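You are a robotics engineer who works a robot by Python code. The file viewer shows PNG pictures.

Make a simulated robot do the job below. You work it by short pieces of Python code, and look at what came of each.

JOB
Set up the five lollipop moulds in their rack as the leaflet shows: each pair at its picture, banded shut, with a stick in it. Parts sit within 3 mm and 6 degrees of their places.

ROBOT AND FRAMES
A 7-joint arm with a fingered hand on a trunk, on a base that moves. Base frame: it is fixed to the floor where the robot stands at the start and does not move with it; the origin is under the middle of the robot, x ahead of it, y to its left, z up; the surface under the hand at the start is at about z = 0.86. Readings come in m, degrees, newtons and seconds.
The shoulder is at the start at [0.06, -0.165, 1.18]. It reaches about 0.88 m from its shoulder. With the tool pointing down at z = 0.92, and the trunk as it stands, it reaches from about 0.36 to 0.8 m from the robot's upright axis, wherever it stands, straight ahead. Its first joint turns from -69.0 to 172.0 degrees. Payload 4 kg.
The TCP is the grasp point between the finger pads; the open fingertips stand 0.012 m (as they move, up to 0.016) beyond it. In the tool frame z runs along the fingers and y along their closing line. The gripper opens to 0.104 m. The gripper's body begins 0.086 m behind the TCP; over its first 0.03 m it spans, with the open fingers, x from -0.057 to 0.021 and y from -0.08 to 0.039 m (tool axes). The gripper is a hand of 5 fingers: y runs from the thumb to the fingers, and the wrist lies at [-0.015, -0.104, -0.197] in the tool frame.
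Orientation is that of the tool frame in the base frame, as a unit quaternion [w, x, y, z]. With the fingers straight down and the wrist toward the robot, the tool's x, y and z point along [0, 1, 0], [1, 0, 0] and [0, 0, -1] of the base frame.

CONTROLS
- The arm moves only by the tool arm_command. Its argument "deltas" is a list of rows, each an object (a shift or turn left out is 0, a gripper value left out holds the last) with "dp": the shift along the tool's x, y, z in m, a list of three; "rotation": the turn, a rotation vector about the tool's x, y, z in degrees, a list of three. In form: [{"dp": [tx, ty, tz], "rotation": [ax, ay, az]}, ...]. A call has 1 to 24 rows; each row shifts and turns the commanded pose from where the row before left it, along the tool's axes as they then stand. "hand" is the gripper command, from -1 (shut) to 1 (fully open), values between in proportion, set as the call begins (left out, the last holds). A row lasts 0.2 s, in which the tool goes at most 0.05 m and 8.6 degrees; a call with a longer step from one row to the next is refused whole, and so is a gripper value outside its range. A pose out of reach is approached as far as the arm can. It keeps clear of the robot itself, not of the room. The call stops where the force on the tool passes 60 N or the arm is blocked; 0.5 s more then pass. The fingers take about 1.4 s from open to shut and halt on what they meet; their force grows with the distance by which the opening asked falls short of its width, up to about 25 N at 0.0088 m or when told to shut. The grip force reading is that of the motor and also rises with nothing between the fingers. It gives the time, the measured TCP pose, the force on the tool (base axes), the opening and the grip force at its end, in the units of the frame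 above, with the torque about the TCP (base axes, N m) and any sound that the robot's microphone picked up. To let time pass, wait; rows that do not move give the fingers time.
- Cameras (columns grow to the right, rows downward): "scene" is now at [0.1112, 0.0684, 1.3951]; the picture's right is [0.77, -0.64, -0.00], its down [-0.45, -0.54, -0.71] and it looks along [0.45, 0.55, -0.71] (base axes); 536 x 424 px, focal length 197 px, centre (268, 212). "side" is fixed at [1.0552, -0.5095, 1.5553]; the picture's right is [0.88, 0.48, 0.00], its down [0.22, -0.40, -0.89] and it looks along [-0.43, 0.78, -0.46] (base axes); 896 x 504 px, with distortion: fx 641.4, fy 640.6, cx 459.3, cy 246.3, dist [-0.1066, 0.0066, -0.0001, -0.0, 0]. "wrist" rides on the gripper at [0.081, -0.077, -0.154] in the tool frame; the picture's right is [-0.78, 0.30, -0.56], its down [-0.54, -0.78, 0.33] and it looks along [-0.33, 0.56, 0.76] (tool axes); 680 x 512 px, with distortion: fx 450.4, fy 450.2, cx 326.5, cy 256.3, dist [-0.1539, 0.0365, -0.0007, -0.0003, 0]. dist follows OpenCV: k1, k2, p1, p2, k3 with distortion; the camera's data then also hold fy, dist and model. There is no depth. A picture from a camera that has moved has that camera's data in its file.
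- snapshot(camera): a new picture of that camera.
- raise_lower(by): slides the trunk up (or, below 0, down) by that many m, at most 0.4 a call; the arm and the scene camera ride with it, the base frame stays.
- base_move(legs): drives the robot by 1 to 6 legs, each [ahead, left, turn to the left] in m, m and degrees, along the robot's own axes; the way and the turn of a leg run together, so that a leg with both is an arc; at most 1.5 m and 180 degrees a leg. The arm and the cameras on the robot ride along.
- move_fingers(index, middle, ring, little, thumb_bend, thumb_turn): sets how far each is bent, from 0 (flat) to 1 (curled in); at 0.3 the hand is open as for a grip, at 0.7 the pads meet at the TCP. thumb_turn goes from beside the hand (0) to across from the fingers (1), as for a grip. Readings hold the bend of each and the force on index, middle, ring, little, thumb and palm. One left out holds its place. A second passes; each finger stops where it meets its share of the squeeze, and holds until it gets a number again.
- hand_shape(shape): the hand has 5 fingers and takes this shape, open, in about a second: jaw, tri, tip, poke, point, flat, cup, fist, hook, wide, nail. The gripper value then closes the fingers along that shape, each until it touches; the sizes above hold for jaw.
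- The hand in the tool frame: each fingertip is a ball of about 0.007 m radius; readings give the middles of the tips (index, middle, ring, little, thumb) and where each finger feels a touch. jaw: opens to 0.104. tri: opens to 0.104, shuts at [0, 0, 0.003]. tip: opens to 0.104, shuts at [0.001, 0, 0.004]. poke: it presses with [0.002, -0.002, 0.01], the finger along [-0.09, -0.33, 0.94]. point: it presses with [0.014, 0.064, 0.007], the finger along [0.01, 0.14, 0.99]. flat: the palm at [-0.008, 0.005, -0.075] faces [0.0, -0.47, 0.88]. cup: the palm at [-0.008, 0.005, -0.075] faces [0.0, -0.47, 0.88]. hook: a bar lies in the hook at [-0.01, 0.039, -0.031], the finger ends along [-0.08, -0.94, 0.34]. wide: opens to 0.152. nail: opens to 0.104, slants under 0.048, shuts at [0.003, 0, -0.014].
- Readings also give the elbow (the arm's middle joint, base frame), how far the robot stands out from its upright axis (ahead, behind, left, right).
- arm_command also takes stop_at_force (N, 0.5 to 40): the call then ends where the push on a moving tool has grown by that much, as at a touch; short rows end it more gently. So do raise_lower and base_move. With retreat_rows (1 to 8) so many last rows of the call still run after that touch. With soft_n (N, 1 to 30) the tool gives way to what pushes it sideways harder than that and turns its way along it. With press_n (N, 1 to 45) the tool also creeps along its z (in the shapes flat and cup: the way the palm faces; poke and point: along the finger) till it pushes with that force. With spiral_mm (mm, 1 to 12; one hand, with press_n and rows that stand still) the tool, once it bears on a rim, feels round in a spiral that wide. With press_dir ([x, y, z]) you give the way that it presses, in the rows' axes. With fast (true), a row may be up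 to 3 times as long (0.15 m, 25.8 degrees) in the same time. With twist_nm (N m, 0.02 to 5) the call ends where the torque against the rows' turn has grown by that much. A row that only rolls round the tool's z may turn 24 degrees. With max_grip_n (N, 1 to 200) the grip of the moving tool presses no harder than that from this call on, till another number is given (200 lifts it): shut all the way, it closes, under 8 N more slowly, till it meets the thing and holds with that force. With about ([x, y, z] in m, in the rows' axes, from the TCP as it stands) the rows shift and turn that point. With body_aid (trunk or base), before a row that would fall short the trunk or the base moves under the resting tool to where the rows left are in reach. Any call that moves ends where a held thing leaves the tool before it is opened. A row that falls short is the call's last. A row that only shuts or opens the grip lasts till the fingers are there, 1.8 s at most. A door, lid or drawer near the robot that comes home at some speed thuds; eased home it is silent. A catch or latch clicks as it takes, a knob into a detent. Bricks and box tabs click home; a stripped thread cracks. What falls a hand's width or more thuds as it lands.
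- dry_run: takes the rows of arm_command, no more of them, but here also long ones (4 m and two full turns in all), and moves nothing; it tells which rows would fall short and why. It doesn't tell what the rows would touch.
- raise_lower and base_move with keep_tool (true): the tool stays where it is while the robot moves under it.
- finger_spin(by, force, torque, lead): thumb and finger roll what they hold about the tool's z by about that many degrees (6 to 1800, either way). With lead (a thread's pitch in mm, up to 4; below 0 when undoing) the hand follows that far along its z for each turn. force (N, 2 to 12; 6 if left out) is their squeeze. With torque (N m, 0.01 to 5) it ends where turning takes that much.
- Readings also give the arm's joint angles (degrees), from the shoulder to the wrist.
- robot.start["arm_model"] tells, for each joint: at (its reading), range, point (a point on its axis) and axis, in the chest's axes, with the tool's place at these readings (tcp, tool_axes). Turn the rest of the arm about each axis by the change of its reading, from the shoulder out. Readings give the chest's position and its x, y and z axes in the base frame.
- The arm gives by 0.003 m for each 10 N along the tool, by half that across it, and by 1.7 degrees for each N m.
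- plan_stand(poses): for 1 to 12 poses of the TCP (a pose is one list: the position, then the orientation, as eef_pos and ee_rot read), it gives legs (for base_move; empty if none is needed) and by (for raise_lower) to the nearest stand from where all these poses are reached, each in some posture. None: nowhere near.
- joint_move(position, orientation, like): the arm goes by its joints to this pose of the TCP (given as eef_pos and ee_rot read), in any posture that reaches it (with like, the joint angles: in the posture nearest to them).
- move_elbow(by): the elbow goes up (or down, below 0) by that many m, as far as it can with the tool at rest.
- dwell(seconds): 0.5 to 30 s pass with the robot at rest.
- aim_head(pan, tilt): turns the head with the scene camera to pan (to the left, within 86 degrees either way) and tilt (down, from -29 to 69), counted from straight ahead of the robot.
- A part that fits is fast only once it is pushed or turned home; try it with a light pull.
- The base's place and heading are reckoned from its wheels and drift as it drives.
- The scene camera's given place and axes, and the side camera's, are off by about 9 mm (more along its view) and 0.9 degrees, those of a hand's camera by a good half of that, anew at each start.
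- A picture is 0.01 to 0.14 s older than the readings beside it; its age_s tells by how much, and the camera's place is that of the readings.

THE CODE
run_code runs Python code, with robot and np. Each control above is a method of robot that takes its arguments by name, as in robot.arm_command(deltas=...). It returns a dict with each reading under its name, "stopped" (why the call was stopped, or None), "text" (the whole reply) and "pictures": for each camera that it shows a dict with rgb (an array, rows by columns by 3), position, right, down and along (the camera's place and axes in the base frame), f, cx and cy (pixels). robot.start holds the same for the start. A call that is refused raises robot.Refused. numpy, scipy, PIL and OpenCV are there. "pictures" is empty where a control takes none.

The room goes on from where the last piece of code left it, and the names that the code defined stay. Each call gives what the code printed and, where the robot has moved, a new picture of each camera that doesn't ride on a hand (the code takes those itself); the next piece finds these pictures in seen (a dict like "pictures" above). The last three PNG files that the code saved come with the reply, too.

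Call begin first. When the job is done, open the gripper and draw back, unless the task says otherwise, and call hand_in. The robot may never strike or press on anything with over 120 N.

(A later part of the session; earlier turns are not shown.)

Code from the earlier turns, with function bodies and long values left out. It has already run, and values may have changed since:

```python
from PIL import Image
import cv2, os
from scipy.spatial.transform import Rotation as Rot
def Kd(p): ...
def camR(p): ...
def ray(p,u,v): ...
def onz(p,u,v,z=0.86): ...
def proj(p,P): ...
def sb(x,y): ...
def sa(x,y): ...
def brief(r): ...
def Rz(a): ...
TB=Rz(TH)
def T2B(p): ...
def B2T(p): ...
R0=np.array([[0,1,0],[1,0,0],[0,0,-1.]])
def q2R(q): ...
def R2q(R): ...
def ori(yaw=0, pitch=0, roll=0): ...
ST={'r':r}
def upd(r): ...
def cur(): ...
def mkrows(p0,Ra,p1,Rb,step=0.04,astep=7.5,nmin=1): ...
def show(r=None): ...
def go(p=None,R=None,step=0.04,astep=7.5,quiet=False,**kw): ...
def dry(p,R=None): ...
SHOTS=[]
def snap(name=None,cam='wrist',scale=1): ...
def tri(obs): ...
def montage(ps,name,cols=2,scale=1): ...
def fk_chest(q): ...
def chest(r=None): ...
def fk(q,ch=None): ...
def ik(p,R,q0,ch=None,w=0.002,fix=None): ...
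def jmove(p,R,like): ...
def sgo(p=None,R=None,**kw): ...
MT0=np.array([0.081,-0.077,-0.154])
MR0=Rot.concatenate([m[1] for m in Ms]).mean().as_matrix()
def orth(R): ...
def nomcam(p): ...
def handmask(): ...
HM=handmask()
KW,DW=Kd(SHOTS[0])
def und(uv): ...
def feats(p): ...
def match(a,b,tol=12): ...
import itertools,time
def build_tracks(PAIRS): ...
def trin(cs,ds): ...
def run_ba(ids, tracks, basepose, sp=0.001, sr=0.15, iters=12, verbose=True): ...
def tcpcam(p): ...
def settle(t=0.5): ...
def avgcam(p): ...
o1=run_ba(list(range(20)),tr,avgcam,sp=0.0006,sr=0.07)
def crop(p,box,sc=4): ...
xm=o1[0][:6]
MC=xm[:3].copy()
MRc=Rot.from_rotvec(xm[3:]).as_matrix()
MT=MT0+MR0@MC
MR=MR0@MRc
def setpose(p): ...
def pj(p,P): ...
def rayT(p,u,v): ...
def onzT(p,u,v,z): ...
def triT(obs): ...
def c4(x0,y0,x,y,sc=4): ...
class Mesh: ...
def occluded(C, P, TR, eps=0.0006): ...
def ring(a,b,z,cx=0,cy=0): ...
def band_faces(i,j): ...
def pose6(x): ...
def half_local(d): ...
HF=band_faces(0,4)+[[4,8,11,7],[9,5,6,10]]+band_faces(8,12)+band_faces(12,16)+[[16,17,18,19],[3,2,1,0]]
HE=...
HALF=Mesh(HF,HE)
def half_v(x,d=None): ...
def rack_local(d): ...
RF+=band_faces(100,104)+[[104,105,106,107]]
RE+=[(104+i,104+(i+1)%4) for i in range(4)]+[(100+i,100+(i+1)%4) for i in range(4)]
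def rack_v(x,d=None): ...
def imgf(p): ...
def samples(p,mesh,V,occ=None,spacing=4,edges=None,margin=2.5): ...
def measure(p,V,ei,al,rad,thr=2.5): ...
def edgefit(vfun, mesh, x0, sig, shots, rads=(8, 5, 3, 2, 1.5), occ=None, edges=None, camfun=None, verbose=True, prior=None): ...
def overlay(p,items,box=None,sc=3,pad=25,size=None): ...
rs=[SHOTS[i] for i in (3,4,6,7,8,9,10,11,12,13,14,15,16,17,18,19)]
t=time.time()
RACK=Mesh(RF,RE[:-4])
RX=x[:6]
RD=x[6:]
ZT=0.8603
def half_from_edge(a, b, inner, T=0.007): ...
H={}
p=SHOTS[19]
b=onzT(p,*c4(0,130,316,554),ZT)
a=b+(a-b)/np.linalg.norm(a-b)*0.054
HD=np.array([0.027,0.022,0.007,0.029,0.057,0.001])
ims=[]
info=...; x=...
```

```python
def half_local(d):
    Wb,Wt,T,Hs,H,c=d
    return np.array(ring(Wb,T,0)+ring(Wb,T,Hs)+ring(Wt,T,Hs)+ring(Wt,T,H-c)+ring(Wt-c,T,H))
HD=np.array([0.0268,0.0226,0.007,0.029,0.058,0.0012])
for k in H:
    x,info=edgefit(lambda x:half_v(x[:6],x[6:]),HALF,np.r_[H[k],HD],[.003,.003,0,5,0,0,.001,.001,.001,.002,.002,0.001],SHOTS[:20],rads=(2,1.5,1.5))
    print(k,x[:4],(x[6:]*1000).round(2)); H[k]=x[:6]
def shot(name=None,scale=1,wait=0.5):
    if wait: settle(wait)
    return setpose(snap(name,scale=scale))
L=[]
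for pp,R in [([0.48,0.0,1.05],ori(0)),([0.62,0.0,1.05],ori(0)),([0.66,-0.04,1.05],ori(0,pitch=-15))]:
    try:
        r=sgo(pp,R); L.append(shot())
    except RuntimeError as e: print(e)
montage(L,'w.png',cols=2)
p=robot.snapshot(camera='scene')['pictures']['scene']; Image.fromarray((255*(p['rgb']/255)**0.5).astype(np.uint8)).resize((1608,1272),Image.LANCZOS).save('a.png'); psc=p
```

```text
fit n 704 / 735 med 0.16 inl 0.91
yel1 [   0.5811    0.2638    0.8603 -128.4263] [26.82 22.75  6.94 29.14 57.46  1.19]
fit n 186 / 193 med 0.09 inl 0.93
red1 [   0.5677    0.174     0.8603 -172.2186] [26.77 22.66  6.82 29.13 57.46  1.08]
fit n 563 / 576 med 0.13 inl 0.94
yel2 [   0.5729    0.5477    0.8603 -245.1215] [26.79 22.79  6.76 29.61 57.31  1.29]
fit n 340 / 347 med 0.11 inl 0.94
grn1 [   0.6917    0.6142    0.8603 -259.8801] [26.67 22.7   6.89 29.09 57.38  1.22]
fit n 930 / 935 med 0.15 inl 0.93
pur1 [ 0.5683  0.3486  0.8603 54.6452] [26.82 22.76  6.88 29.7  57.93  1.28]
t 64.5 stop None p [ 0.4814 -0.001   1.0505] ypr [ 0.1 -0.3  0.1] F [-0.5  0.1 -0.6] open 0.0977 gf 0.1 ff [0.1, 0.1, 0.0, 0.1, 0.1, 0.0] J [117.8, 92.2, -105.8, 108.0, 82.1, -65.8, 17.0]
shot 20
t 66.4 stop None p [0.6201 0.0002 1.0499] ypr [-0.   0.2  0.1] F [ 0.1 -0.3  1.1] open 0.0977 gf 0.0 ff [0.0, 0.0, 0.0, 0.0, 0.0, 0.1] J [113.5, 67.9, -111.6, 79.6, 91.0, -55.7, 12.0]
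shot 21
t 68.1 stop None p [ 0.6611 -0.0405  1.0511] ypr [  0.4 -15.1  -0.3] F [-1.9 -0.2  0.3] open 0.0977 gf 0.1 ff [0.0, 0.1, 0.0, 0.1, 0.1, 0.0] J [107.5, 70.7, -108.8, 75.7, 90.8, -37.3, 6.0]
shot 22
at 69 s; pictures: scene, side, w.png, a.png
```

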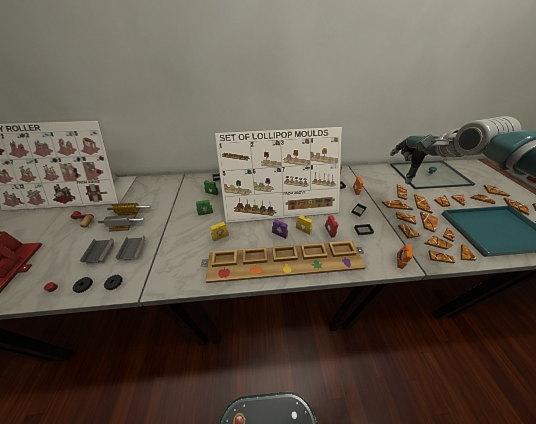

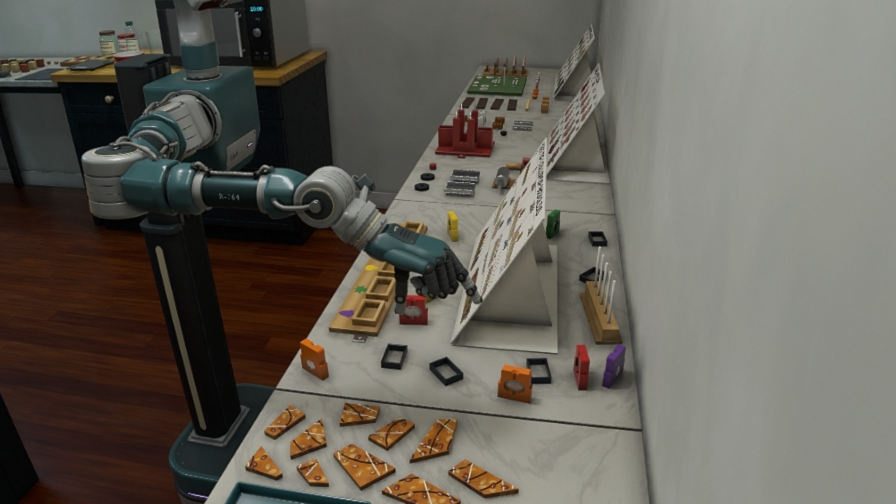

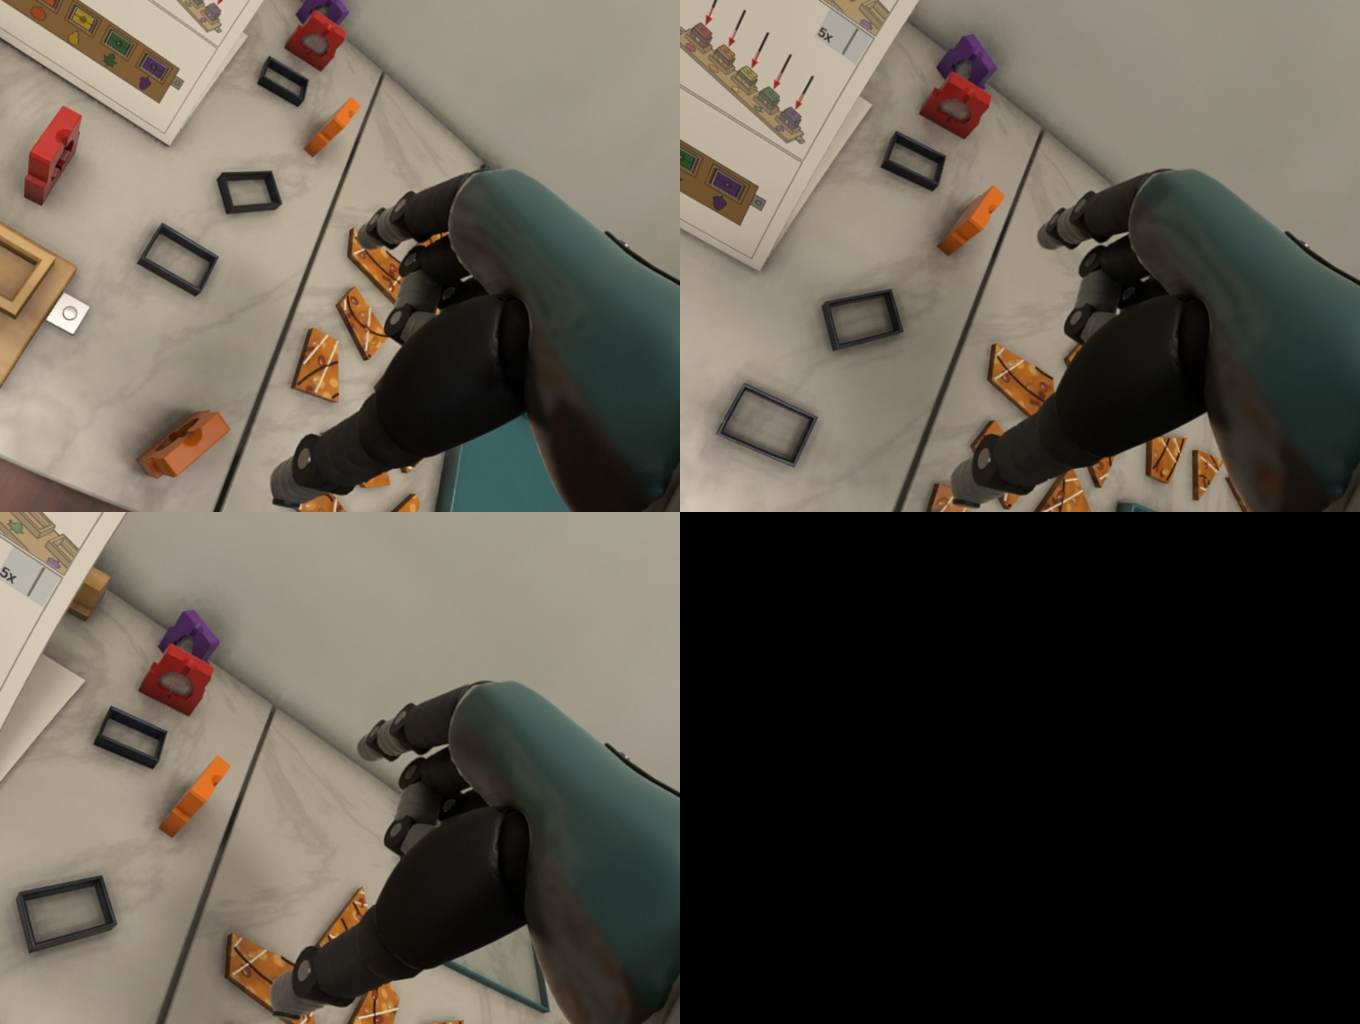

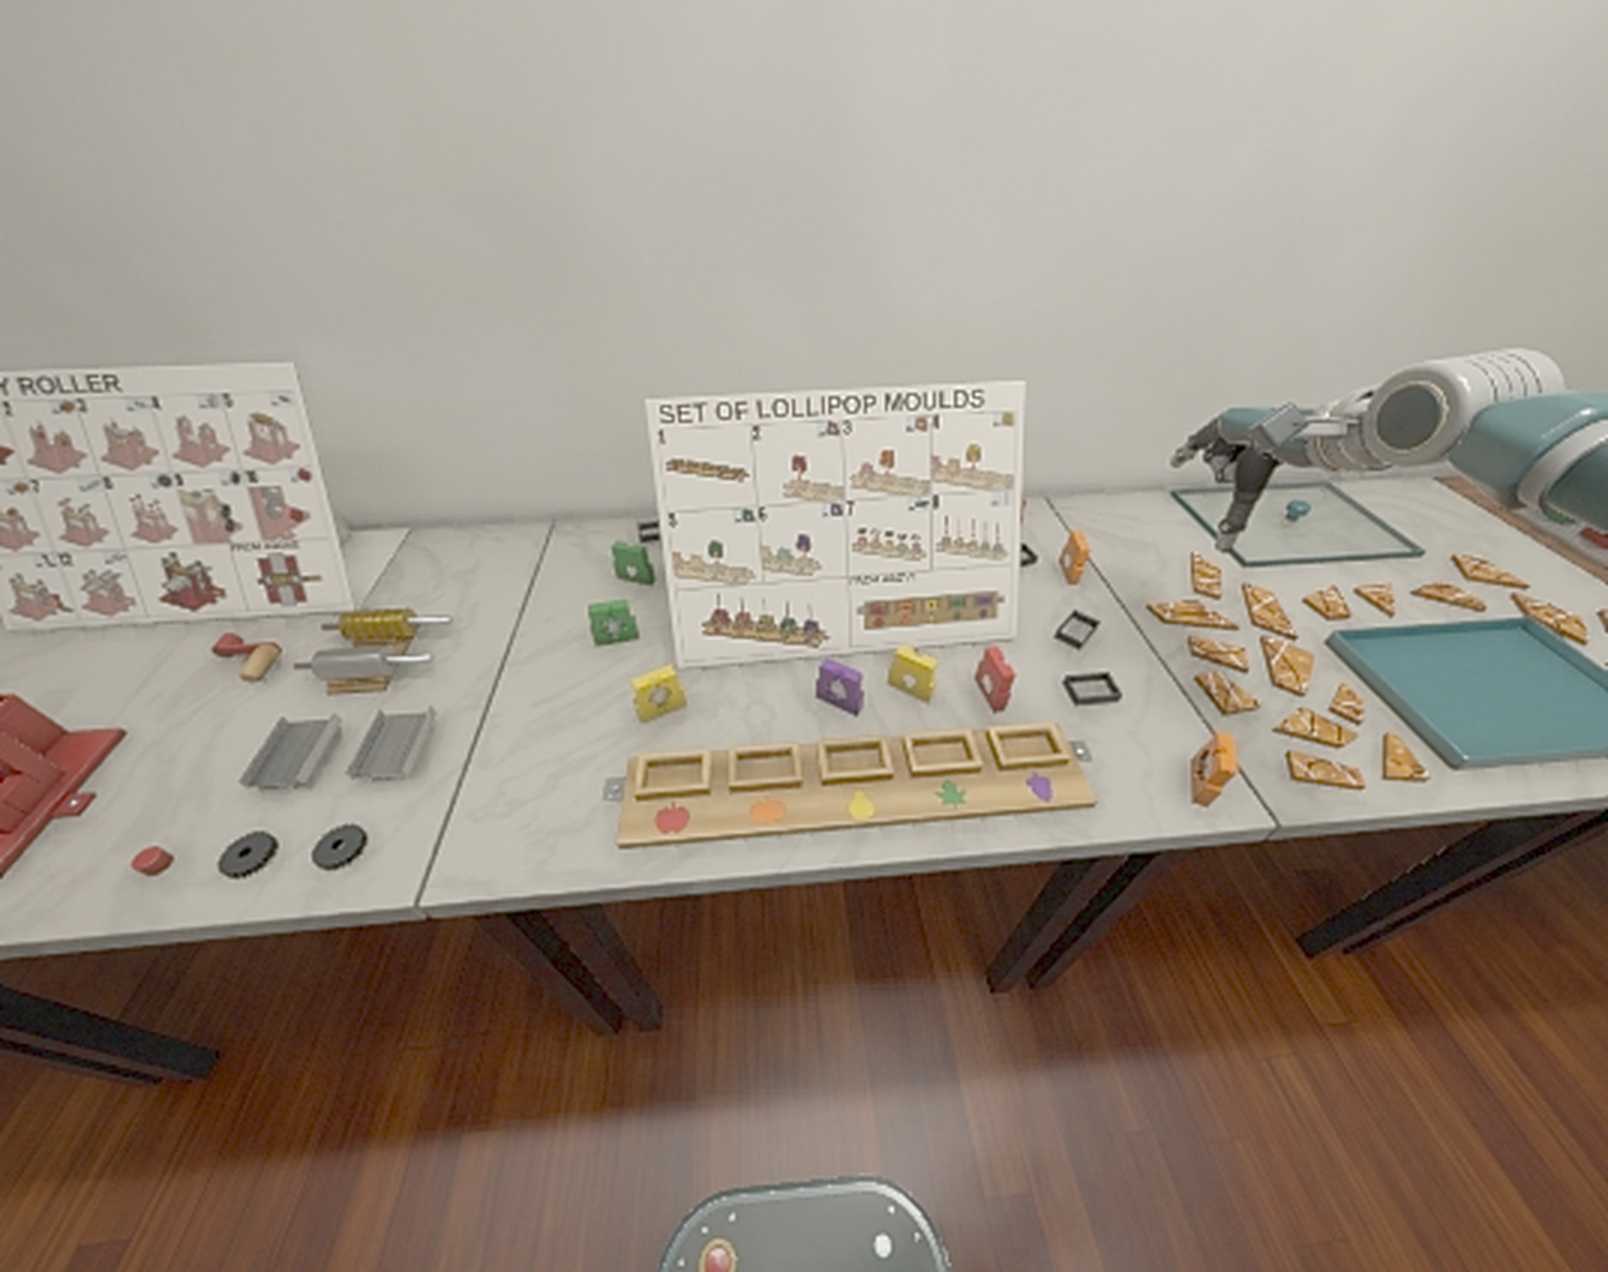

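```python
for n,(x,y) in dict(legL=(650,1030),legL2=(605,1033),legR=(998,992),legR2=(1040,988),legRR=(1310,955),legLL=(210,1078),base=(800,1180)).items():
    print(n,B2T(onz(psc,x/3,y/3,0 if n!='base' else 0.25)))
HD=np.array([0.0268,0.0227,0.0069,0.0293,0.0576,0.0012])
p=SHOTS[22]
H['red2']=half_from_edge(onzT(p,138,688-512,ZT),onzT(p,193,716-512,ZT),True)
a=onzT(p,160,825-512,ZT);b=onzT(p,172,837-512,ZT);print('or2 end',a,b)
p=SHOTS[20]
print('or1',onzT(p,136,462,ZT),onzT(p,150,479,ZT),[onzT(p,*q,0.918) for q in [(164,460),(176,476),(230,428),(217,411)]])
p=SHOTS[22]
print('or2',[onzT(p,x,y-512,0.918) for x,y in [(193,792),(206,802),(230,766),(218,756)]])
print('pur2',[onzT(p,x,y-512,0.918) for x,y in [(181,616),(191,609),(220,640),(209,648)]])
montage([crop(SHOTS[22],(80,80,260,340),4),crop(SHOTS[21],(20,270,240,480),4)],'a.png')
p=SHOTS[21]
print([onzT(p,x-680,y,0.872) for x,y in [(746,383),(818,417),(795,466),(716,430)]])
print([onzT(p,x-680,y,0.872) for x,y in [(824,304),(893,289),(903,332),(832,350)]])
print([onzT(p,x-680,y,0.872) for x,y in [(896,131),(946,154),(934,180),(882,156)]])
print('wall',onzT(p,1043-680,130,ZT),onzT(SHOTS[22],273,706-512,ZT))
```

```text
legL [0.4477 0.7029 0.    ]
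legL2 [0.4508 0.7923 0.    ]
legR [ 0.4497 -0.0148  0.    ]
legR2 [ 0.4488 -0.1047  0.    ]
legRR [ 0.457  -0.7102 -0.    ]
legLL [0.4455 1.5386 0.    ]
base [0.1894 0.4201 0.25  ]
or2 end [0.7558 0.0057 0.8603] [ 0.7516 -0.0072  0.8603]
or1 [0.415  0.0133 0.8603] [ 0.4085 -0.0007  0.8603] [array([0.42  , 0.0111, 0.918 ]), array([0.4145, 0.0004, 0.918 ]), array([ 0.4537, -0.0196,  0.918 ]), array([ 0.4597, -0.007 ,  0.918 ])]
or2 [array([0.7558, 0.0033, 0.918 ]), array([ 0.7542, -0.0084,  0.918 ]), array([ 0.7981, -0.0137,  0.918 ]), array([ 0.8001, -0.0015,  0.918 ])]
pur2 [array([0.9293, 0.0918, 0.918 ]), array([0.9499, 0.0895, 0.918 ]), array([0.9356, 0.0488, 0.918 ]), array([0.9133, 0.0527, 0.918 ])]
[array([0.5772, 0.0818, 0.872 ]), array([0.5784, 0.0297, 0.872 ]), array([0.5441, 0.0287, 0.872 ]), array([0.5438, 0.083 , 0.872 ])]
[array([0.6502, 0.0639, 0.872 ]), array([0.6889, 0.0238, 0.872 ]), array([0.662 , 0.0012, 0.872 ]), array([0.6236, 0.0427, 0.872 ])]
[array([0.8237, 0.0907, 0.872 ]), array([0.8372, 0.0403, 0.872 ]), array([0.8026, 0.0378, 0.872 ]), array([0.7909, 0.0881, 0.872 ])]
wall [ 0.9737 -0.0479  0.8603] [ 0.976  -0.0443  0.8603]
at 69 s; pictures: a.png
```

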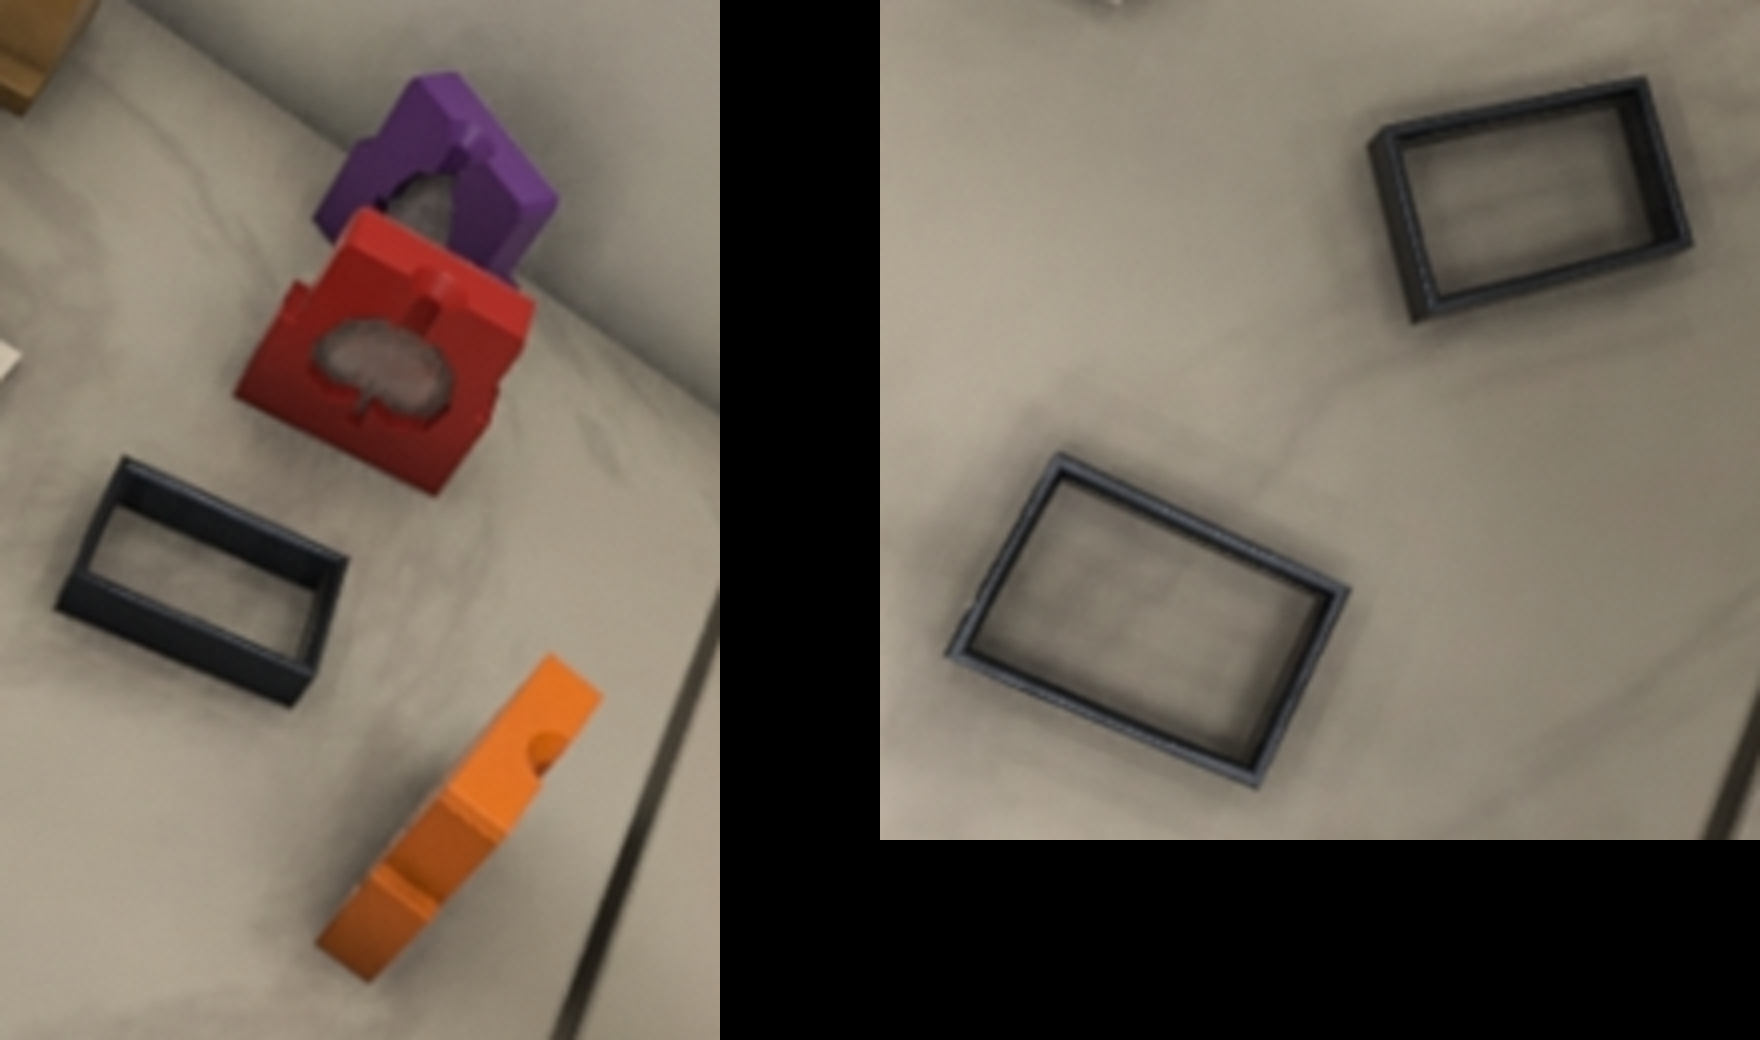

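```python
H['or1']=np.array([0.437,-0.004,ZT,-25,0,0])
H['or2']=np.array([0.777,-0.005,ZT,173,0,0])
H['pur2']=np.array([0.932,0.071,ZT,70,0,0])
ims=[]
for k in ('or1','or2','red2','pur2'):
    occ=half_v(H['red2'])[HALF.tri] if k=='pur2' else None
    x,info=edgefit(lambda x:half_v(x),HALF,H[k],[.004,.004,0,8,0,0],SHOTS[20:23],rads=(6,4,3,2,1.5,1.5),occ=occ); H[k]=x; print(k,x)
    for i in (20,22): ims.append(cv2.resize(overlay(SHOTS[i],[(HALF,half_v(x))],sc=3,pad=10),(300,300)))
def band_local(d):
    oa,ob,ia,ib,h=d
    return np.array(ring(oa,ob,0)+ring(oa,ob,h)+ring(ia,ib,h)+ring(ia,ib,0))
BAND=Mesh(band_faces(0,4)+band_faces(4,8)+band_faces(8,12)+band_faces(12,0),[(4*j+i,4*j+(i+1)%4) for j in range(4) for i in range(4)]+[(i,i+4) for i in range(4)])
BD=np.array([0.0265,0.0175,0.0235,0.0145,0.012])
def band_v(x,d=None):
    t,R=pose6(x); return band_local(BD if d is None else d)@R.T+t
B={'b1':np.array([0.561,0.056,ZT,90,0,0]),'b2':np.array([0.656,0.033,ZT,133,0,0]),'b3':np.array([0.813,0.064,ZT,104,0,0])}
for k in B:
    x,info=edgefit(lambda x:band_v(x[:6],x[6:]),BAND,np.r_[B[k],BD],[.003,.003,0,5,0,0,.001,.001,.001,.001,.003],SHOTS[19:23],rads=(4,3,2,1.5,1.2,1.2)); B[k]=x[:6]; print(k,x[:4],x[6:]*1000)
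    for i in (20,21): ims.append(cv2.resize(overlay(SHOTS[i],[(BAND,band_v(x[:6],x[6:]))],sc=3,pad=10),(300,300)))
montage(ims,'a.png',cols=4)
```

```text
fit n 78 / 78 med 0.33 inl 0.88
or1 [  0.4369  -0.0039   0.8603 -27.726    0.       0.    ]
fit n 159 / 165 med 0.49 inl 0.68
or2 [  0.7778  -0.0051   0.8603 171.5395   0.       0.    ]
fit n 164 / 172 med 0.40 inl 0.73
red2 [   0.8817    0.0584    0.8603 -259.4186    0.        0.    ]
fit n 87 / 89 med 0.26 inl 0.84
pur2 [ 0.9359  0.07    0.8603 63.8818  0.      0.    ]
fit n 373 / 377 med 0.31 inl 0.85
b1 [ 0.561   0.0564  0.8603 91.7731] [26.6565 16.9941 23.6886 14.8618 12.4961]
fit n 412 / 483 med 0.26 inl 0.71
b2 [  0.6562   0.0326   0.8603 133.0957] [26.2943 17.7391 24.0872 13.7856 13.7453]
fit n 296 / 298 med 0.40 inl 0.63
b3 [  0.8123   0.0627   0.8603 102.1116] [26.3029 17.4695 23.3448 14.8362 12.6748]
at 69 s; pictures: a.png
```

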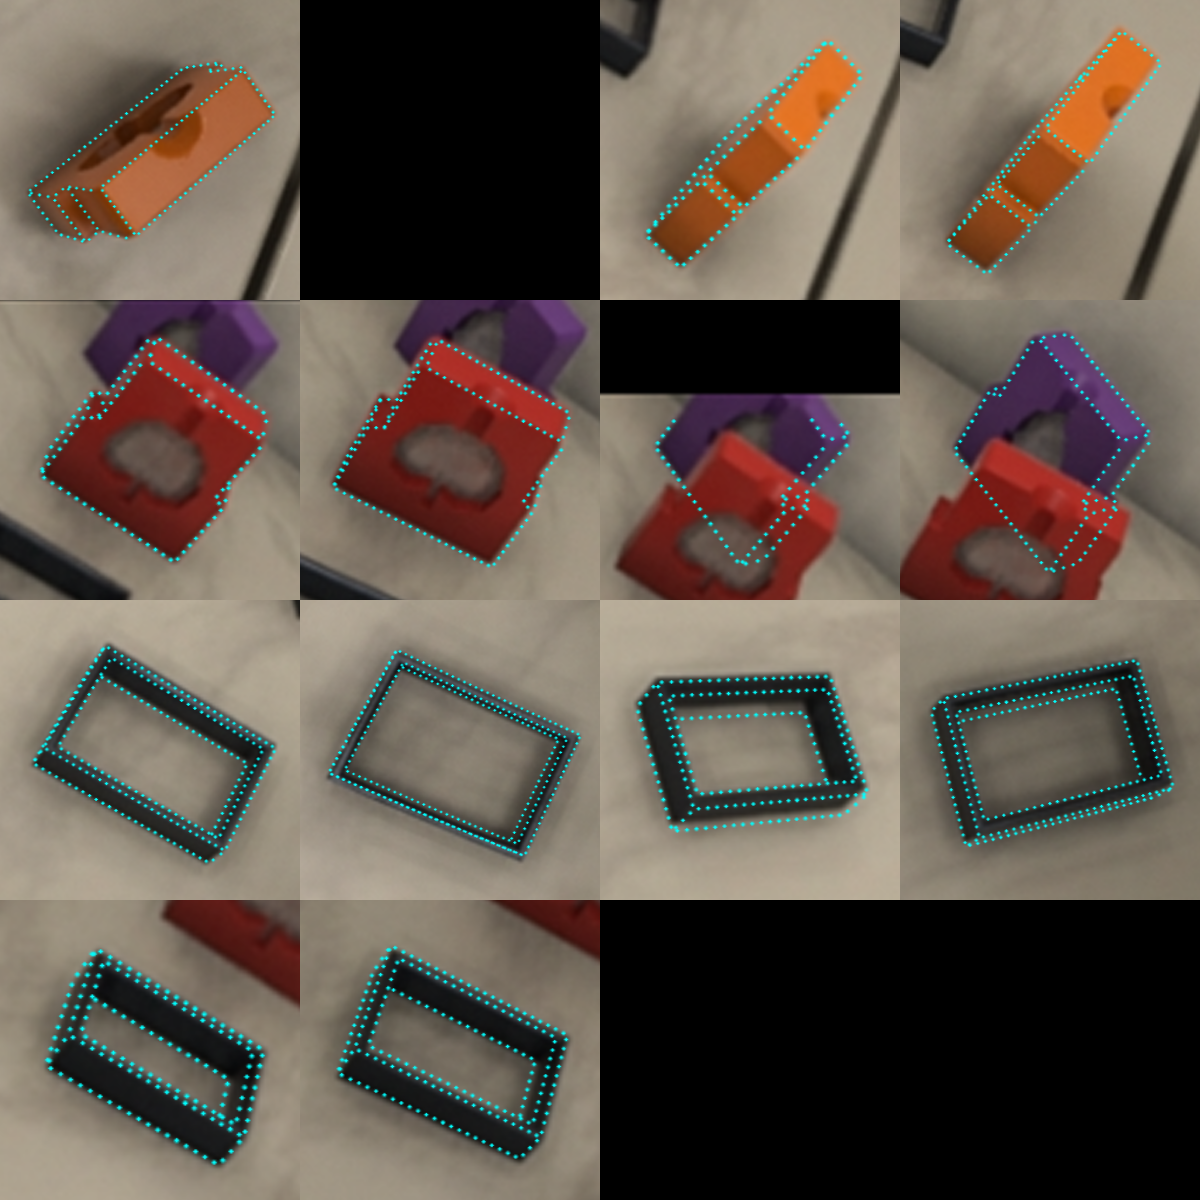

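```python
r=sgo([0.55,0.05,1.05],ori(0))
r=sgo([0.50,0.15,1.05],ori(8))
L=[];TIPS=[]
for h in (0.6,0.3,0.0,-0.3,-0.6,-0.8,-0.95):
    r=upd(robot.arm_command(deltas=[{}]*3,hand=h)); print(h,r['opening'],r['fingertips'][0],r['fingertips'][4],r['bend'],r['eef_pos']); TIPS.append((h,r['opening'],r['fingertips'][0],r['fingertips'][4]))
    if h in (0.3,0.0,-0.6,-0.95):
        p=shot(wait=0); im=p['rgb'].copy()
        for t in (r['fingertips'][0],r['fingertips'][4]):
            Q=MR.T@(np.array(t)-MT); q=pj({'C':MT,'R':MR},np.array(t))[0]
            cv2.circle(im,(int(q[0]*8),int(q[1]*8)),int(8*450*0.007/np.linalg.norm(Q)),(0,255,255),1,cv2.LINE_AA,3)
        L.append(im[150:512,220:620])
montage(L,'a.png',cols=2,scale=2)
r=upd(robot.arm_command(deltas=[{}]*3,hand=0.3)); print(r['text'])
```

```text
t 72.6 stop None p [0.5492 0.0495 1.0505] ypr [-0.1  0.   0. ] F [-0.5  0.1  0.1] open 0.0977 gf 0.1 ff [0.0, 0.0, 0.0, 0.1, 0.0, 0.1] J [119.4, 77.7, -112.6, 101.7, 81.3, -61.0, 26.5]
t 74.2 stop None p [0.4998 0.1512 1.0504] ypr [7.9 0.  0.3] F [-0.4 -0.7  0.8] open 0.0977 gf 0.1 ff [0.1, 0.0, 0.0, 0.0, 0.0, 0.0] J [118.4, 78.0, -109.0, 119.2, 78.2, -64.0, 36.7]
0.6 0.0833 [0.0006, 0.0483, 0.0038] [-0.0001, -0.0499, 0.0022] [0.38, 0.93, 0.95, 0.96, 0.38, 0.99] [0.4218, 0.3078, 1.0503]
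0.3 0.0679 [0.0001, 0.0412, 0.0048] [0.0, -0.0404, 0.0029] [0.44, 0.93, 0.95, 0.96, 0.43, 1.0] [0.4218, 0.3078, 1.0503]
shot 23
0.0 0.0527 [0.0004, 0.0332, 0.0042] [-0.0001, -0.035, 0.0029] [0.49, 0.93, 0.95, 0.96, 0.5, 1.0] [0.4218, 0.3078, 1.0502]
shot 24
-0.3 0.036 [-0.0003, 0.0248, 0.0042] [-0.0007, -0.0272, 0.0021] [0.55, 0.93, 0.95, 0.96, 0.57, 1.0] [0.4218, 0.3078, 1.0503]
-0.6 0.0216 [-0.0005, 0.0165, 0.0046] [-0.0006, -0.0196, 0.0015] [0.62, 0.93, 0.95, 0.96, 0.62, 1.0] [0.4218, 0.3078, 1.0502]
shot 25
-0.8 0.0079 [0.0009, 0.0117, 0.0042] [0.0003, -0.0131, 0.0028] [0.65, 0.93, 0.95, 0.96, 0.67, 1.0] [0.4218, 0.3078, 1.0503]
-0.95 0.0034 [0.002, 0.0082, 0.0041] [0.0006, -0.0086, 0.003] [0.69, 0.93, 0.95, 0.96, 0.69, 1.0] [0.4218, 0.3078, 1.0502]
shot 26
time_s: 86.4
eef_pos: [0.4218, 0.3078, 1.0503]
ee_rot: [-0.002, 0.521, 0.853, 0.001]
ft_force: [0.6, -0.4, 1.0]
mean force: [-0.09, 0.12, -0.01]
torque: [-0.03, -0.02, 0.02]
opening: 0.069
grasp_force: 0.0
shape: tip
bend: [0.44, 0.93, 0.95, 0.96, 0.43, 1.0]
finger forces: [0.0, 0.0, 0.0, 0.0, 0.0, 0.0]
fingertips: [[-0.0007, 0.0397, 0.0042], [-0.0092, -0.0028, -0.0471], [-0.0253, -0.0068, -0.0551], [-0.0364, -0.0079, -0.0624], [-0.0003, -0.0415, 0.0025]]
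joint angles: [118.4, 78.0, -109.0, 119.2, 78.2, -64.0, 36.6]
elbow: [0.1543, -0.014, 1.2191]
joints allow a turn about the tool's z of: [150.0, -190.0]
trunk travel left (down, up): [-0.679, 0.231]
robot x, y, heading: [-0.1428, 0.3988, 19.2]
stands out: [0.555, 0.24, 0.24, 0.568]
chest position: [-0.1363, 0.4006, 1.1819]
chest axes: [[0.9449, 0.3273, -0.0017], [-0.3273, 0.9449, 0.0036], [0.0028, -0.0028, 1.0]]
head pan, tilt: [-5.0, 45.0]
at 86 s; pictures: scene, side, a.png
```

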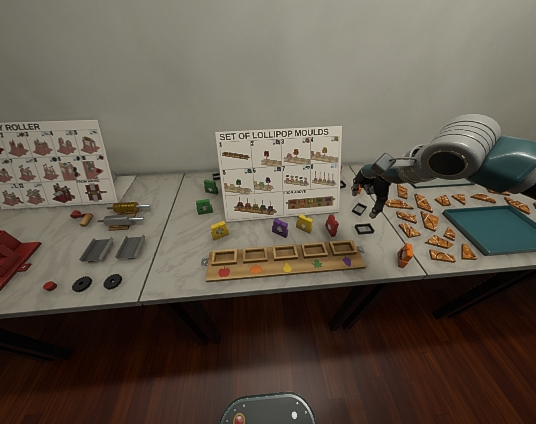

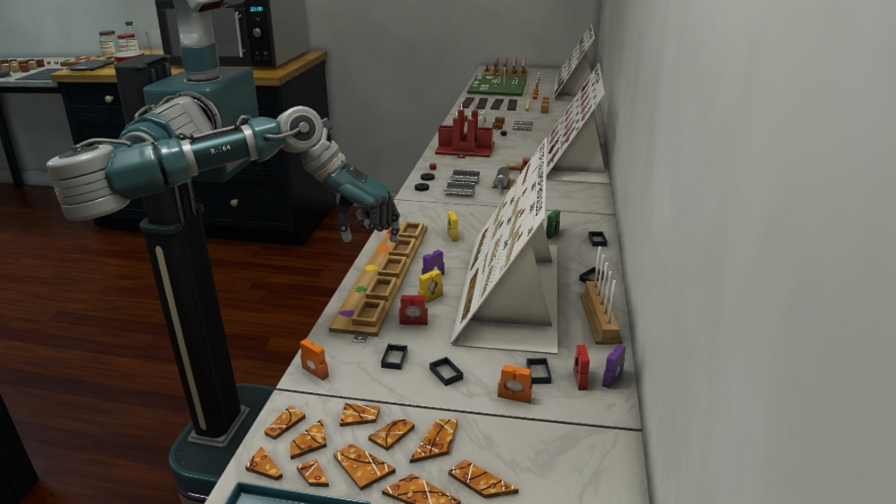

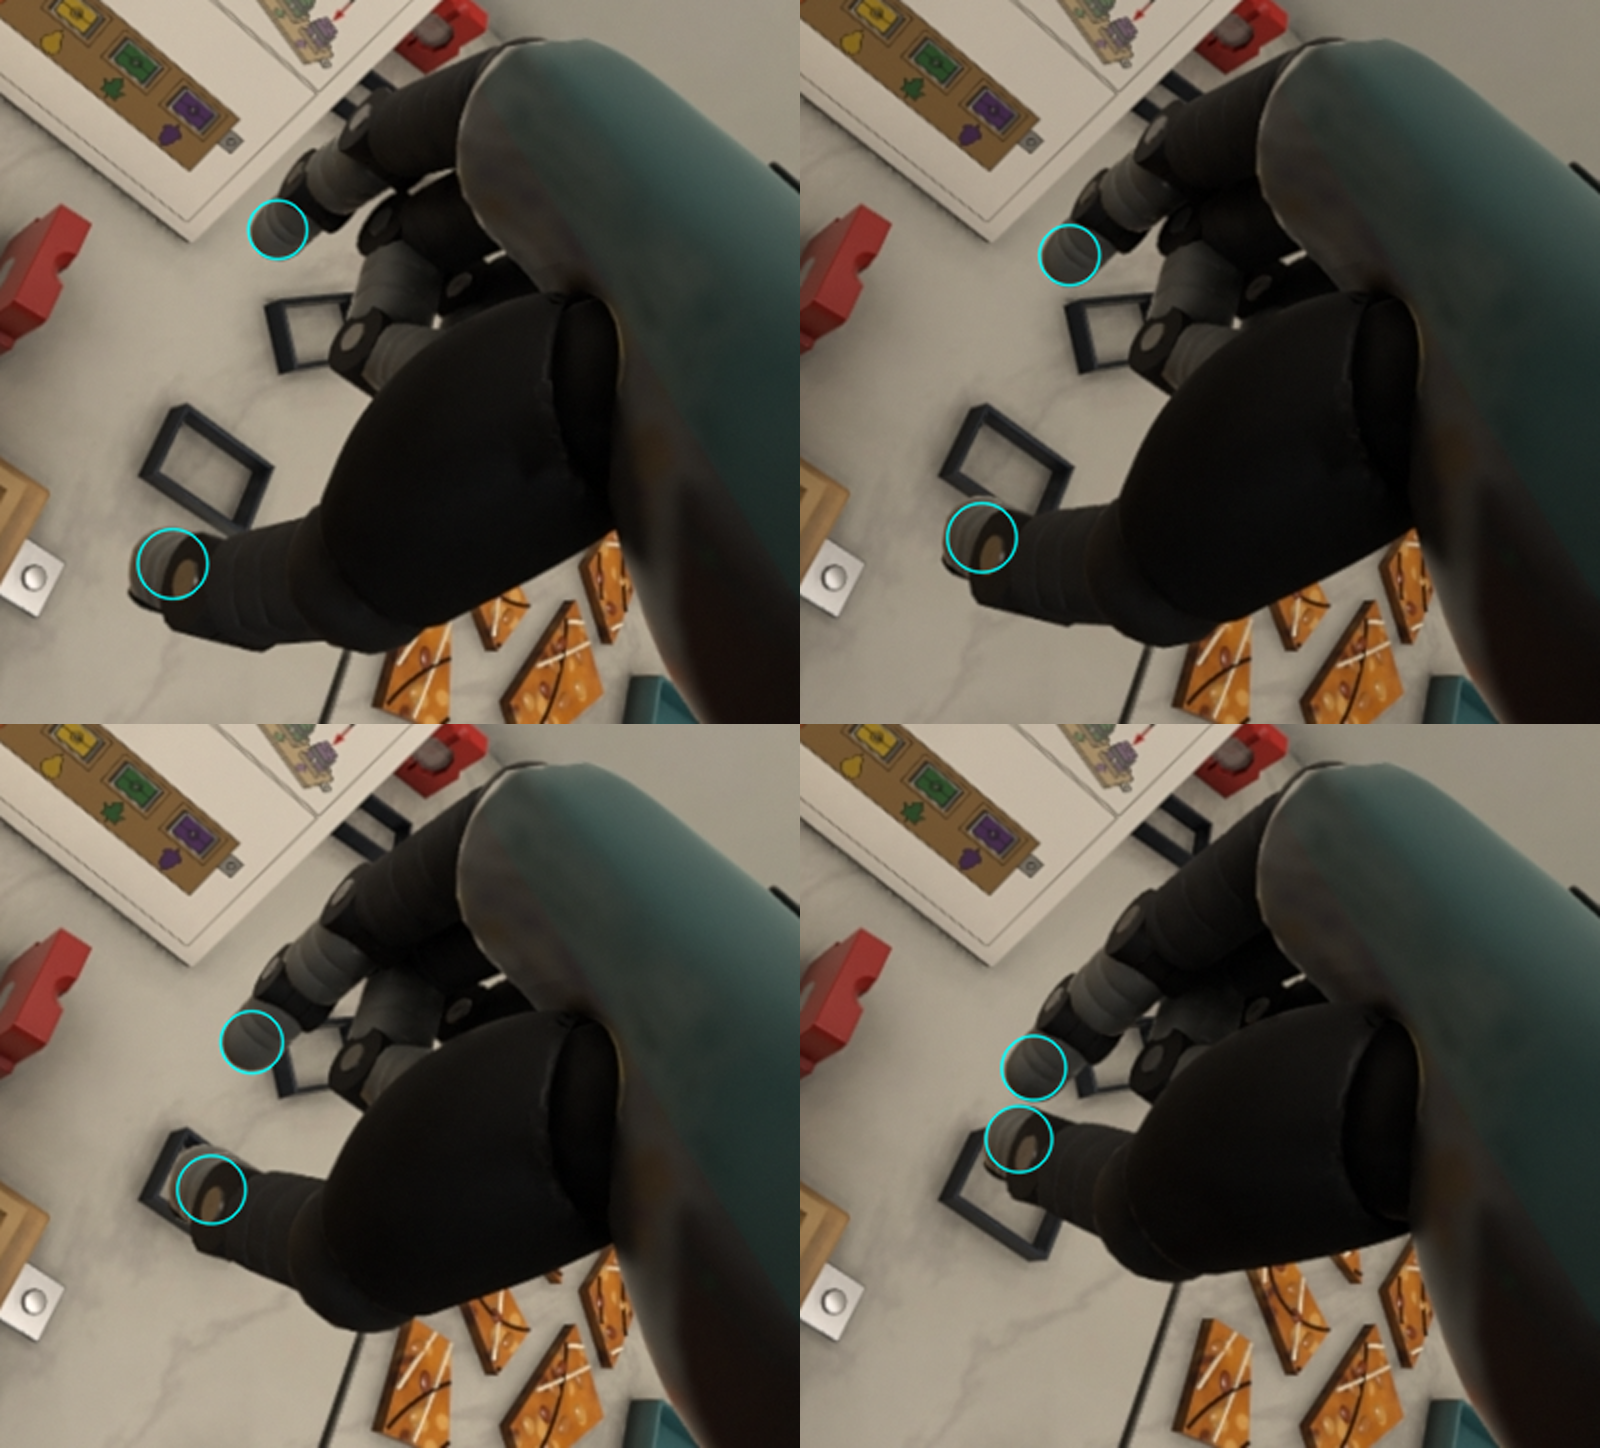

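```python
def pert(x,p):
    q=dict(p); dR=Rot.from_rotvec(np.radians(x[3:6])).as_matrix(); piv=p['C0']-p['R0']@MR.T@MT
    q['C']=piv+dR@(p['C0']-piv)+x[:3]; q['R']=dR@p['R0']; return q
def tool_of(p):
    R=p['R']@MR.T; return p['C']-R@MT,R
def ypr(R): return Rot.from_matrix(R@R0.T).as_euler('ZYX',degrees=True)
def locate(p,big=False,occ=None,verbose=True,x0=None):
    VR=rack_v(RX)
    sig=[.01,.01,.002,.2,.2,1.5] if big else [.0015,.0015,.001,.12,.12,.2]
    x,info=edgefit(lambda x:VR,RACK,np.zeros(6) if x0 is None else x0,sig,[p],rads=(3,2,1.5,1.2,1.2),camfun=pert,occ=occ,verbose=False,prior=np.zeros(6))
    q=pert(x,p); p['C']=q['C'];p['R']=q['R']; p['loc']=x
    if verbose: print('loc n',info['n'],'inl %.2f med %.2f'%(info['inl'],info['med']),'d',(x[:3]*1000).round(2),x[3:].round(2),'tool',tool_of(p)[0].round(4),ypr(tool_of(p)[1]).round(2))
    return x,info
r=sgo([0.48,0.30,0.98],ori(90))
p=shot(); locate(p); show()
for d in ([0.003,0,0],[-0.003,0,0],[0,0.001,0],[0,0.001,0],[0,-0.002,0],[0,0,0.02],[0,0,-0.02],[0.0005,0,0],[0.0005,0,0],[-0.001,0,0]):
    r=upd(robot.arm_command(deltas=[{'dp':d}])); p=shot(); print(d,cur()[0]); locate(p)
```

```text
t 89.2 stop None p [0.48   0.3002 0.98  ] ypr [90.2  0.   0. ] F [0.  0.4 0.5] open 0.069 gf 0.1 ff [0.1, 0.0, 0.1, 0.1, 0.0, 0.0] J [99.9, 57.5, -104.1, 104.4, 123.0, -58.5, -54.5]
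shot 27
loc n 1149 inl 0.93 med 0.12 d [0.03 0.28 0.37] [ 0.08 -0.   -0.05] tool [0.4806 0.3007 0.9805] [90.02 -0.01 -0.01]
t 89.7 stop None p [0.4804 0.3004 0.98  ] ypr [90.2  0.1  0. ] F [ 0.6 -0.3  0.1] open 0.069 gf 0.0 ff [0.0, 0.1, 0.0, 0.0, 0.0, 0.1] J [99.9, 57.5, -104.1, 104.4, 123.0, -58.4, -54.4]
shot 28
[0.003, 0, 0] [0.4783 0.2995 0.9802]
loc n 1153 inl 0.92 med 0.13 d [-0.18  0.1   0.4 ] [ 0.06 -0.01 -0.02] tool [0.4777 0.3    0.981 ] [90.02 -0.04 -0.05]
shot 29
[-0.003, 0, 0] [0.4809 0.2999 0.9801]
loc n 1152 inl 0.92 med 0.13 d [-0.4   0.05  0.54] [ 0.06  0.   -0.06] tool [0.4802 0.3003 0.9811] [89.99 -0.03 -0.02]
shot 30
[0, 0.001, 0] [0.4795 0.3005 0.9798]
loc n 1149 inl 0.92 med 0.12 d [-0.14  0.17  0.04] [ 0.05 -0.01 -0.04] tool [0.4797 0.3005 0.98  ] [90.01 -0.03 -0.03]
shot 31
[0, 0.001, 0] [0.4807 0.3026 0.9795]
loc n 1145 inl 0.91 med 0.13 d [-0.25 -0.56  0.54] [ 0.05 -0.01 -0.03] tool [0.4799 0.3016 0.9806] [90.02 -0.02 -0.07]
shot 32
[0, -0.002, 0] [0.4814 0.3    0.9805]
loc n 1155 inl 0.92 med 0.12 d [-0.6  -0.12 -0.19] [ 0.06 -0.01 -0.02] tool [0.4803 0.2995 0.9806] [90.   -0.02  0.01]
shot 33
[0, 0, 0.02] [0.4799 0.2994 0.9591]
loc n 1176 inl 0.95 med 0.12 d [ 0.11  0.65 -0.02] [0.15 0.02 0.  ] tool [0.4803 0.3005 0.9597] [90.02 -0.07  0.  ]
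shot 34
[0, 0, -0.02] [0.4811 0.2993 0.9807]
loc n 1159 inl 0.92 med 0.12 d [-0.3  -0.04 -0.46] [ 0.13  0.01 -0.04] tool [0.4803 0.2998 0.9803] [90.    0.   -0.05]
shot 35
[0.0005, 0, 0] [0.4812 0.2994 0.9807]
loc n 1159 inl 0.92 med 0.12 d [-0.32 -0.05 -0.45] [ 0.13  0.02 -0.03] tool [0.4804 0.2998 0.9803] [90.01  0.   -0.04]
shot 36
[0.0005, 0, 0] [0.4795 0.2993 0.9815]
loc n 1146 inl 0.92 med 0.13 d [ 0.02  0.02 -0.7 ] [ 0.11 -0.   -0.01] tool [0.4797 0.2999 0.9808] [90.01 -0.01 -0.01]
shot 37
[-0.001, 0, 0] [0.4797 0.2993 0.981 ]
loc n 1151 inl 0.92 med 0.13 d [-0.02  0.03 -0.75] [ 0.11 -0.02 -0.01] tool [0.4799 0.2999 0.9802] [90.01 -0.01 -0.02]
at 100 s; pictures: scene, side
```

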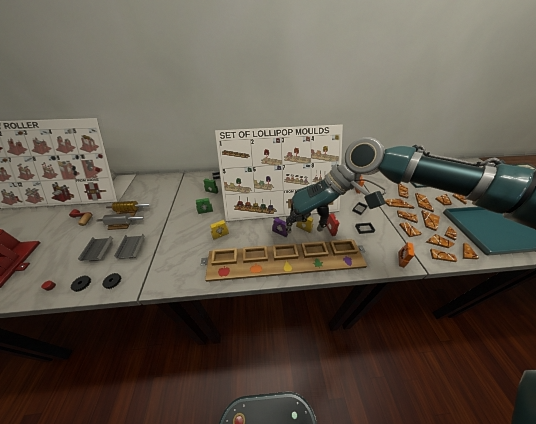

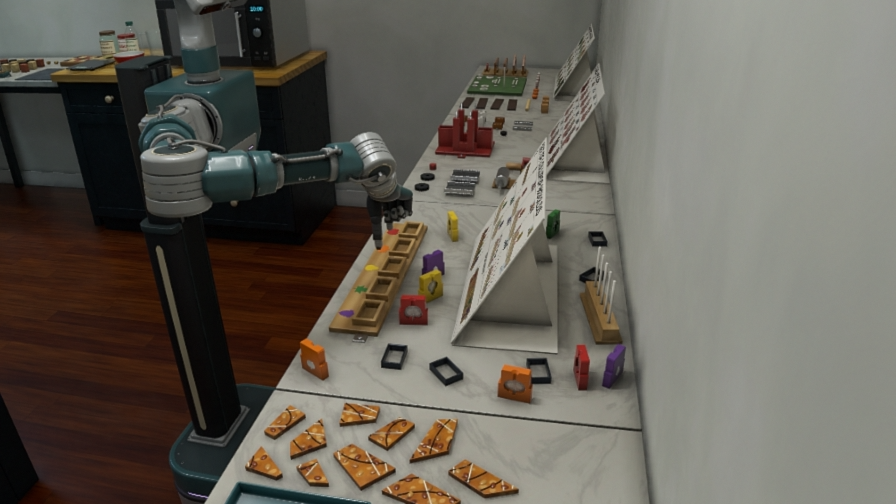

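```python
TO=np.zeros(3)
def B2T(p): return TB.T@np.array(p,float)+TO
def T2B(p): return TB@(np.array(p,float)-TO)
def V2T(v): return TB.T@np.array(v,float)
def show(r=None):
    r=r or ST['r']; p,R=B2T(r['eef_pos']),TB.T@q2R(r['ee_rot'])
    print('t',r['time_s'],'stop',r['stopped'],'p',p,'ypr',ypr(R).round(1),'F',V2T(r.get('mean force',r['ft_force'])).round(1),'open',r['opening'],'gf',r['grasp_force'],'ff',r['finger forces'][0],r['finger forces'][4],'J',[round(j) for j in r['joint angles']])
CMD={}
def setcmd(p=None,R=None):
    pp,RR=cur(); CMD['p']=pp if p is None else np.array(p,float); CMD['R']=RR if R is None else R
def rotang(R): return np.degrees(np.linalg.norm(Rot.from_matrix(R).as_rotvec()))
def fuse(g=0.25):
    p,R=cur(); d=p-CMD['p']
    if np.linalg.norm(d)>0.004 or rotang(R@CMD['R'].T)>1.0:
        print('  cmd off by',(d*1000).round(1),round(rotang(R@CMD['R'].T),2)); g=1
    CMD['p']=CMD['p']+g*d; CMD['R']=Rot.from_rotvec(g*Rot.from_matrix(R@CMD['R'].T).as_rotvec()).as_matrix()@CMD['R']
def go(p=None,R=None,step=0.04,astep=7.5,quiet=False,tail=0,**kw):
    p0,Ra=CMD['p'],CMD['R']
    p=p0 if p is None else np.array(p,float); R=Ra if R is None else R
    rows=mkrows(p0,Ra,p,R,step,astep)+[{}]*tail
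    for i in range(0,len(rows),24):
        r=upd(robot.arm_command(deltas=rows[i:i+24],**kw))
        if r['stopped']: break
    if r['stopped'] or any(k in kw for k in('press_n','soft_n','spiral_mm')): setcmd()
    else:
        setcmd(p,R)
        pp,RR=cur()
        if np.linalg.norm(pp-p)>0.006 or rotang(RR@R.T)>1.5: print('  OFF',((pp-p)*1000).round(1),round(rotang(RR@R.T),2)); setcmd()
    if not quiet or r['stopped']: show(r)
    return r
def dry(p,R=None):
    p0,Ra=CMD['p'],CMD['R']; R=Ra if R is None else R
    return robot.dry_run(deltas=mkrows(p0,Ra,np.array(p,float),R,0.1,15))['text']
def sgo(p=None,R=None,**kw):
    p=CMD['p'] if p is None else np.array(p,float); R=CMD['R'] if R is None else R
    t=dry(p,R).split('\n')[0]
    if not t.startswith('every'): raise RuntimeError('NOT REACHABLE: '+t)
    r=go(p,R,**kw)
    if r['stopped'] and 'stop_at_force' not in kw: raise RuntimeError('STOPPED '+str(r['stopped']))
    return r
def hv(o): return float(np.clip((o-0.0527)/0.0515,-1,1))
def grip(h,n=3,**kw):
    r=upd(robot.arm_command(deltas=[{}]*n,hand=h,**kw)); show(r); print('   tips',r['fingertips'][0],r['fingertips'][4]); return r
def shot(name=None,scale=1,wait=0.5):
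    if wait: settle(wait)
    p=setpose(snap(name,scale=scale)); p['tips']=np.array(ST['r']['fingertips']); p['mask']=handmask2(p['tips']); return p
TCAM={'C':MT,'R':MR}
def handmask2(tips):
    m=np.ones((512,680),np.uint8)*255
    cv2.fillPoly(m,[np.array([(425,175),(505,160),(560,190),(610,220),(680,265),(680,512),(520,512),(520,430),(450,462),(400,485),(372,440),(376,395),(395,350),(378,330),(392,275),(392,250)])],0)
    it,th=pj(TCAM,tips[0])[0],pj(TCAM,tips[4])[0]
    I=lambda a:(int(a[0]),int(a[1]))
    cv2.circle(m,I(it),18,0,-1); mid=(it+np.array([450,195]))/2+[-10,-14]
    cv2.line(m,I(it+[8,-6]),I(mid),0,42);cv2.line(m,I(mid),(455,195),0,52)
    cv2.circle(m,I(th+[-1,3]),25,0,-1); cv2.line(m,I(th+[14,13]),(412,446),0,60)
    return m
setcmd(*tool_of(SHOTS[-1]))
x=H['red1']; psi=x[3]+180; GZ=0.0475
r=sgo([x[0],x[1],0.98],ori(psi)); p1=shot(); locate(p1)
r=sgo([x[0],x[1],0.945],ori(psi)); p2=shot(); locate(p2)
xx,info=edgefit(lambda x:half_v(x),HALF,x,[.002,.002,0,3,0,0],[p1,p2],rads=(3,2,1.5,1.2)); print(xx,x)
def masked(p):
    im=p['rgb'].copy(); c,_=cv2.findContours(p['mask'],cv2.RETR_LIST,cv2.CHAIN_APPROX_NONE); cv2.drawContours(im,c,-1,(255,0,255),1); return im
montage([masked(p1),masked(p2),overlay(p1,[(HALF,half_v(xx))],sc=3,size=85),overlay(p2,[(HALF,half_v(xx))],sc=3,size=85)],'a.png')
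```

```text
t 102.8 stop None p [0.5681 0.173  0.9809] ypr [ 7.5 -0.3  0. ] F [ 0.5 -0.1 -0.3] open 0.069 gf 0.0 ff 0.0 0.1 J [109, 66, -114, 108, 70, -51, 43]
shot 38
loc n 474 inl 0.93 med 0.29 d [ 0.24 -0.   -0.56] [-0.01  0.15  0.02] tool [0.5689 0.1743 0.98  ] [ 7.72 -0.23  0.01]
t 104.5 stop None p [0.5698 0.1738 0.945 ] ypr [ 7.6 -0.1  0.1] F [0.  0.7 0.5] open 0.069 gf 0.2 ff 0.1 0.0 J [105, 65, -116, 108, 66, -47, 46]
shot 39
loc n 497 inl 0.95 med 0.27 d [ 0.59  0.13 -0.31] [-0.03  0.18  0.08] tool [0.5699 0.1741 0.9449] [7.73 0.07 0.03]
fit n 210 / 220 med 0.19 inl 0.83
[   0.5673    0.1742    0.8603 -172.1788    0.        0.    ] [   0.5677    0.174     0.8603 -172.2186    0.        0.    ]
at 105 s; pictures: scene, side, a.png
```

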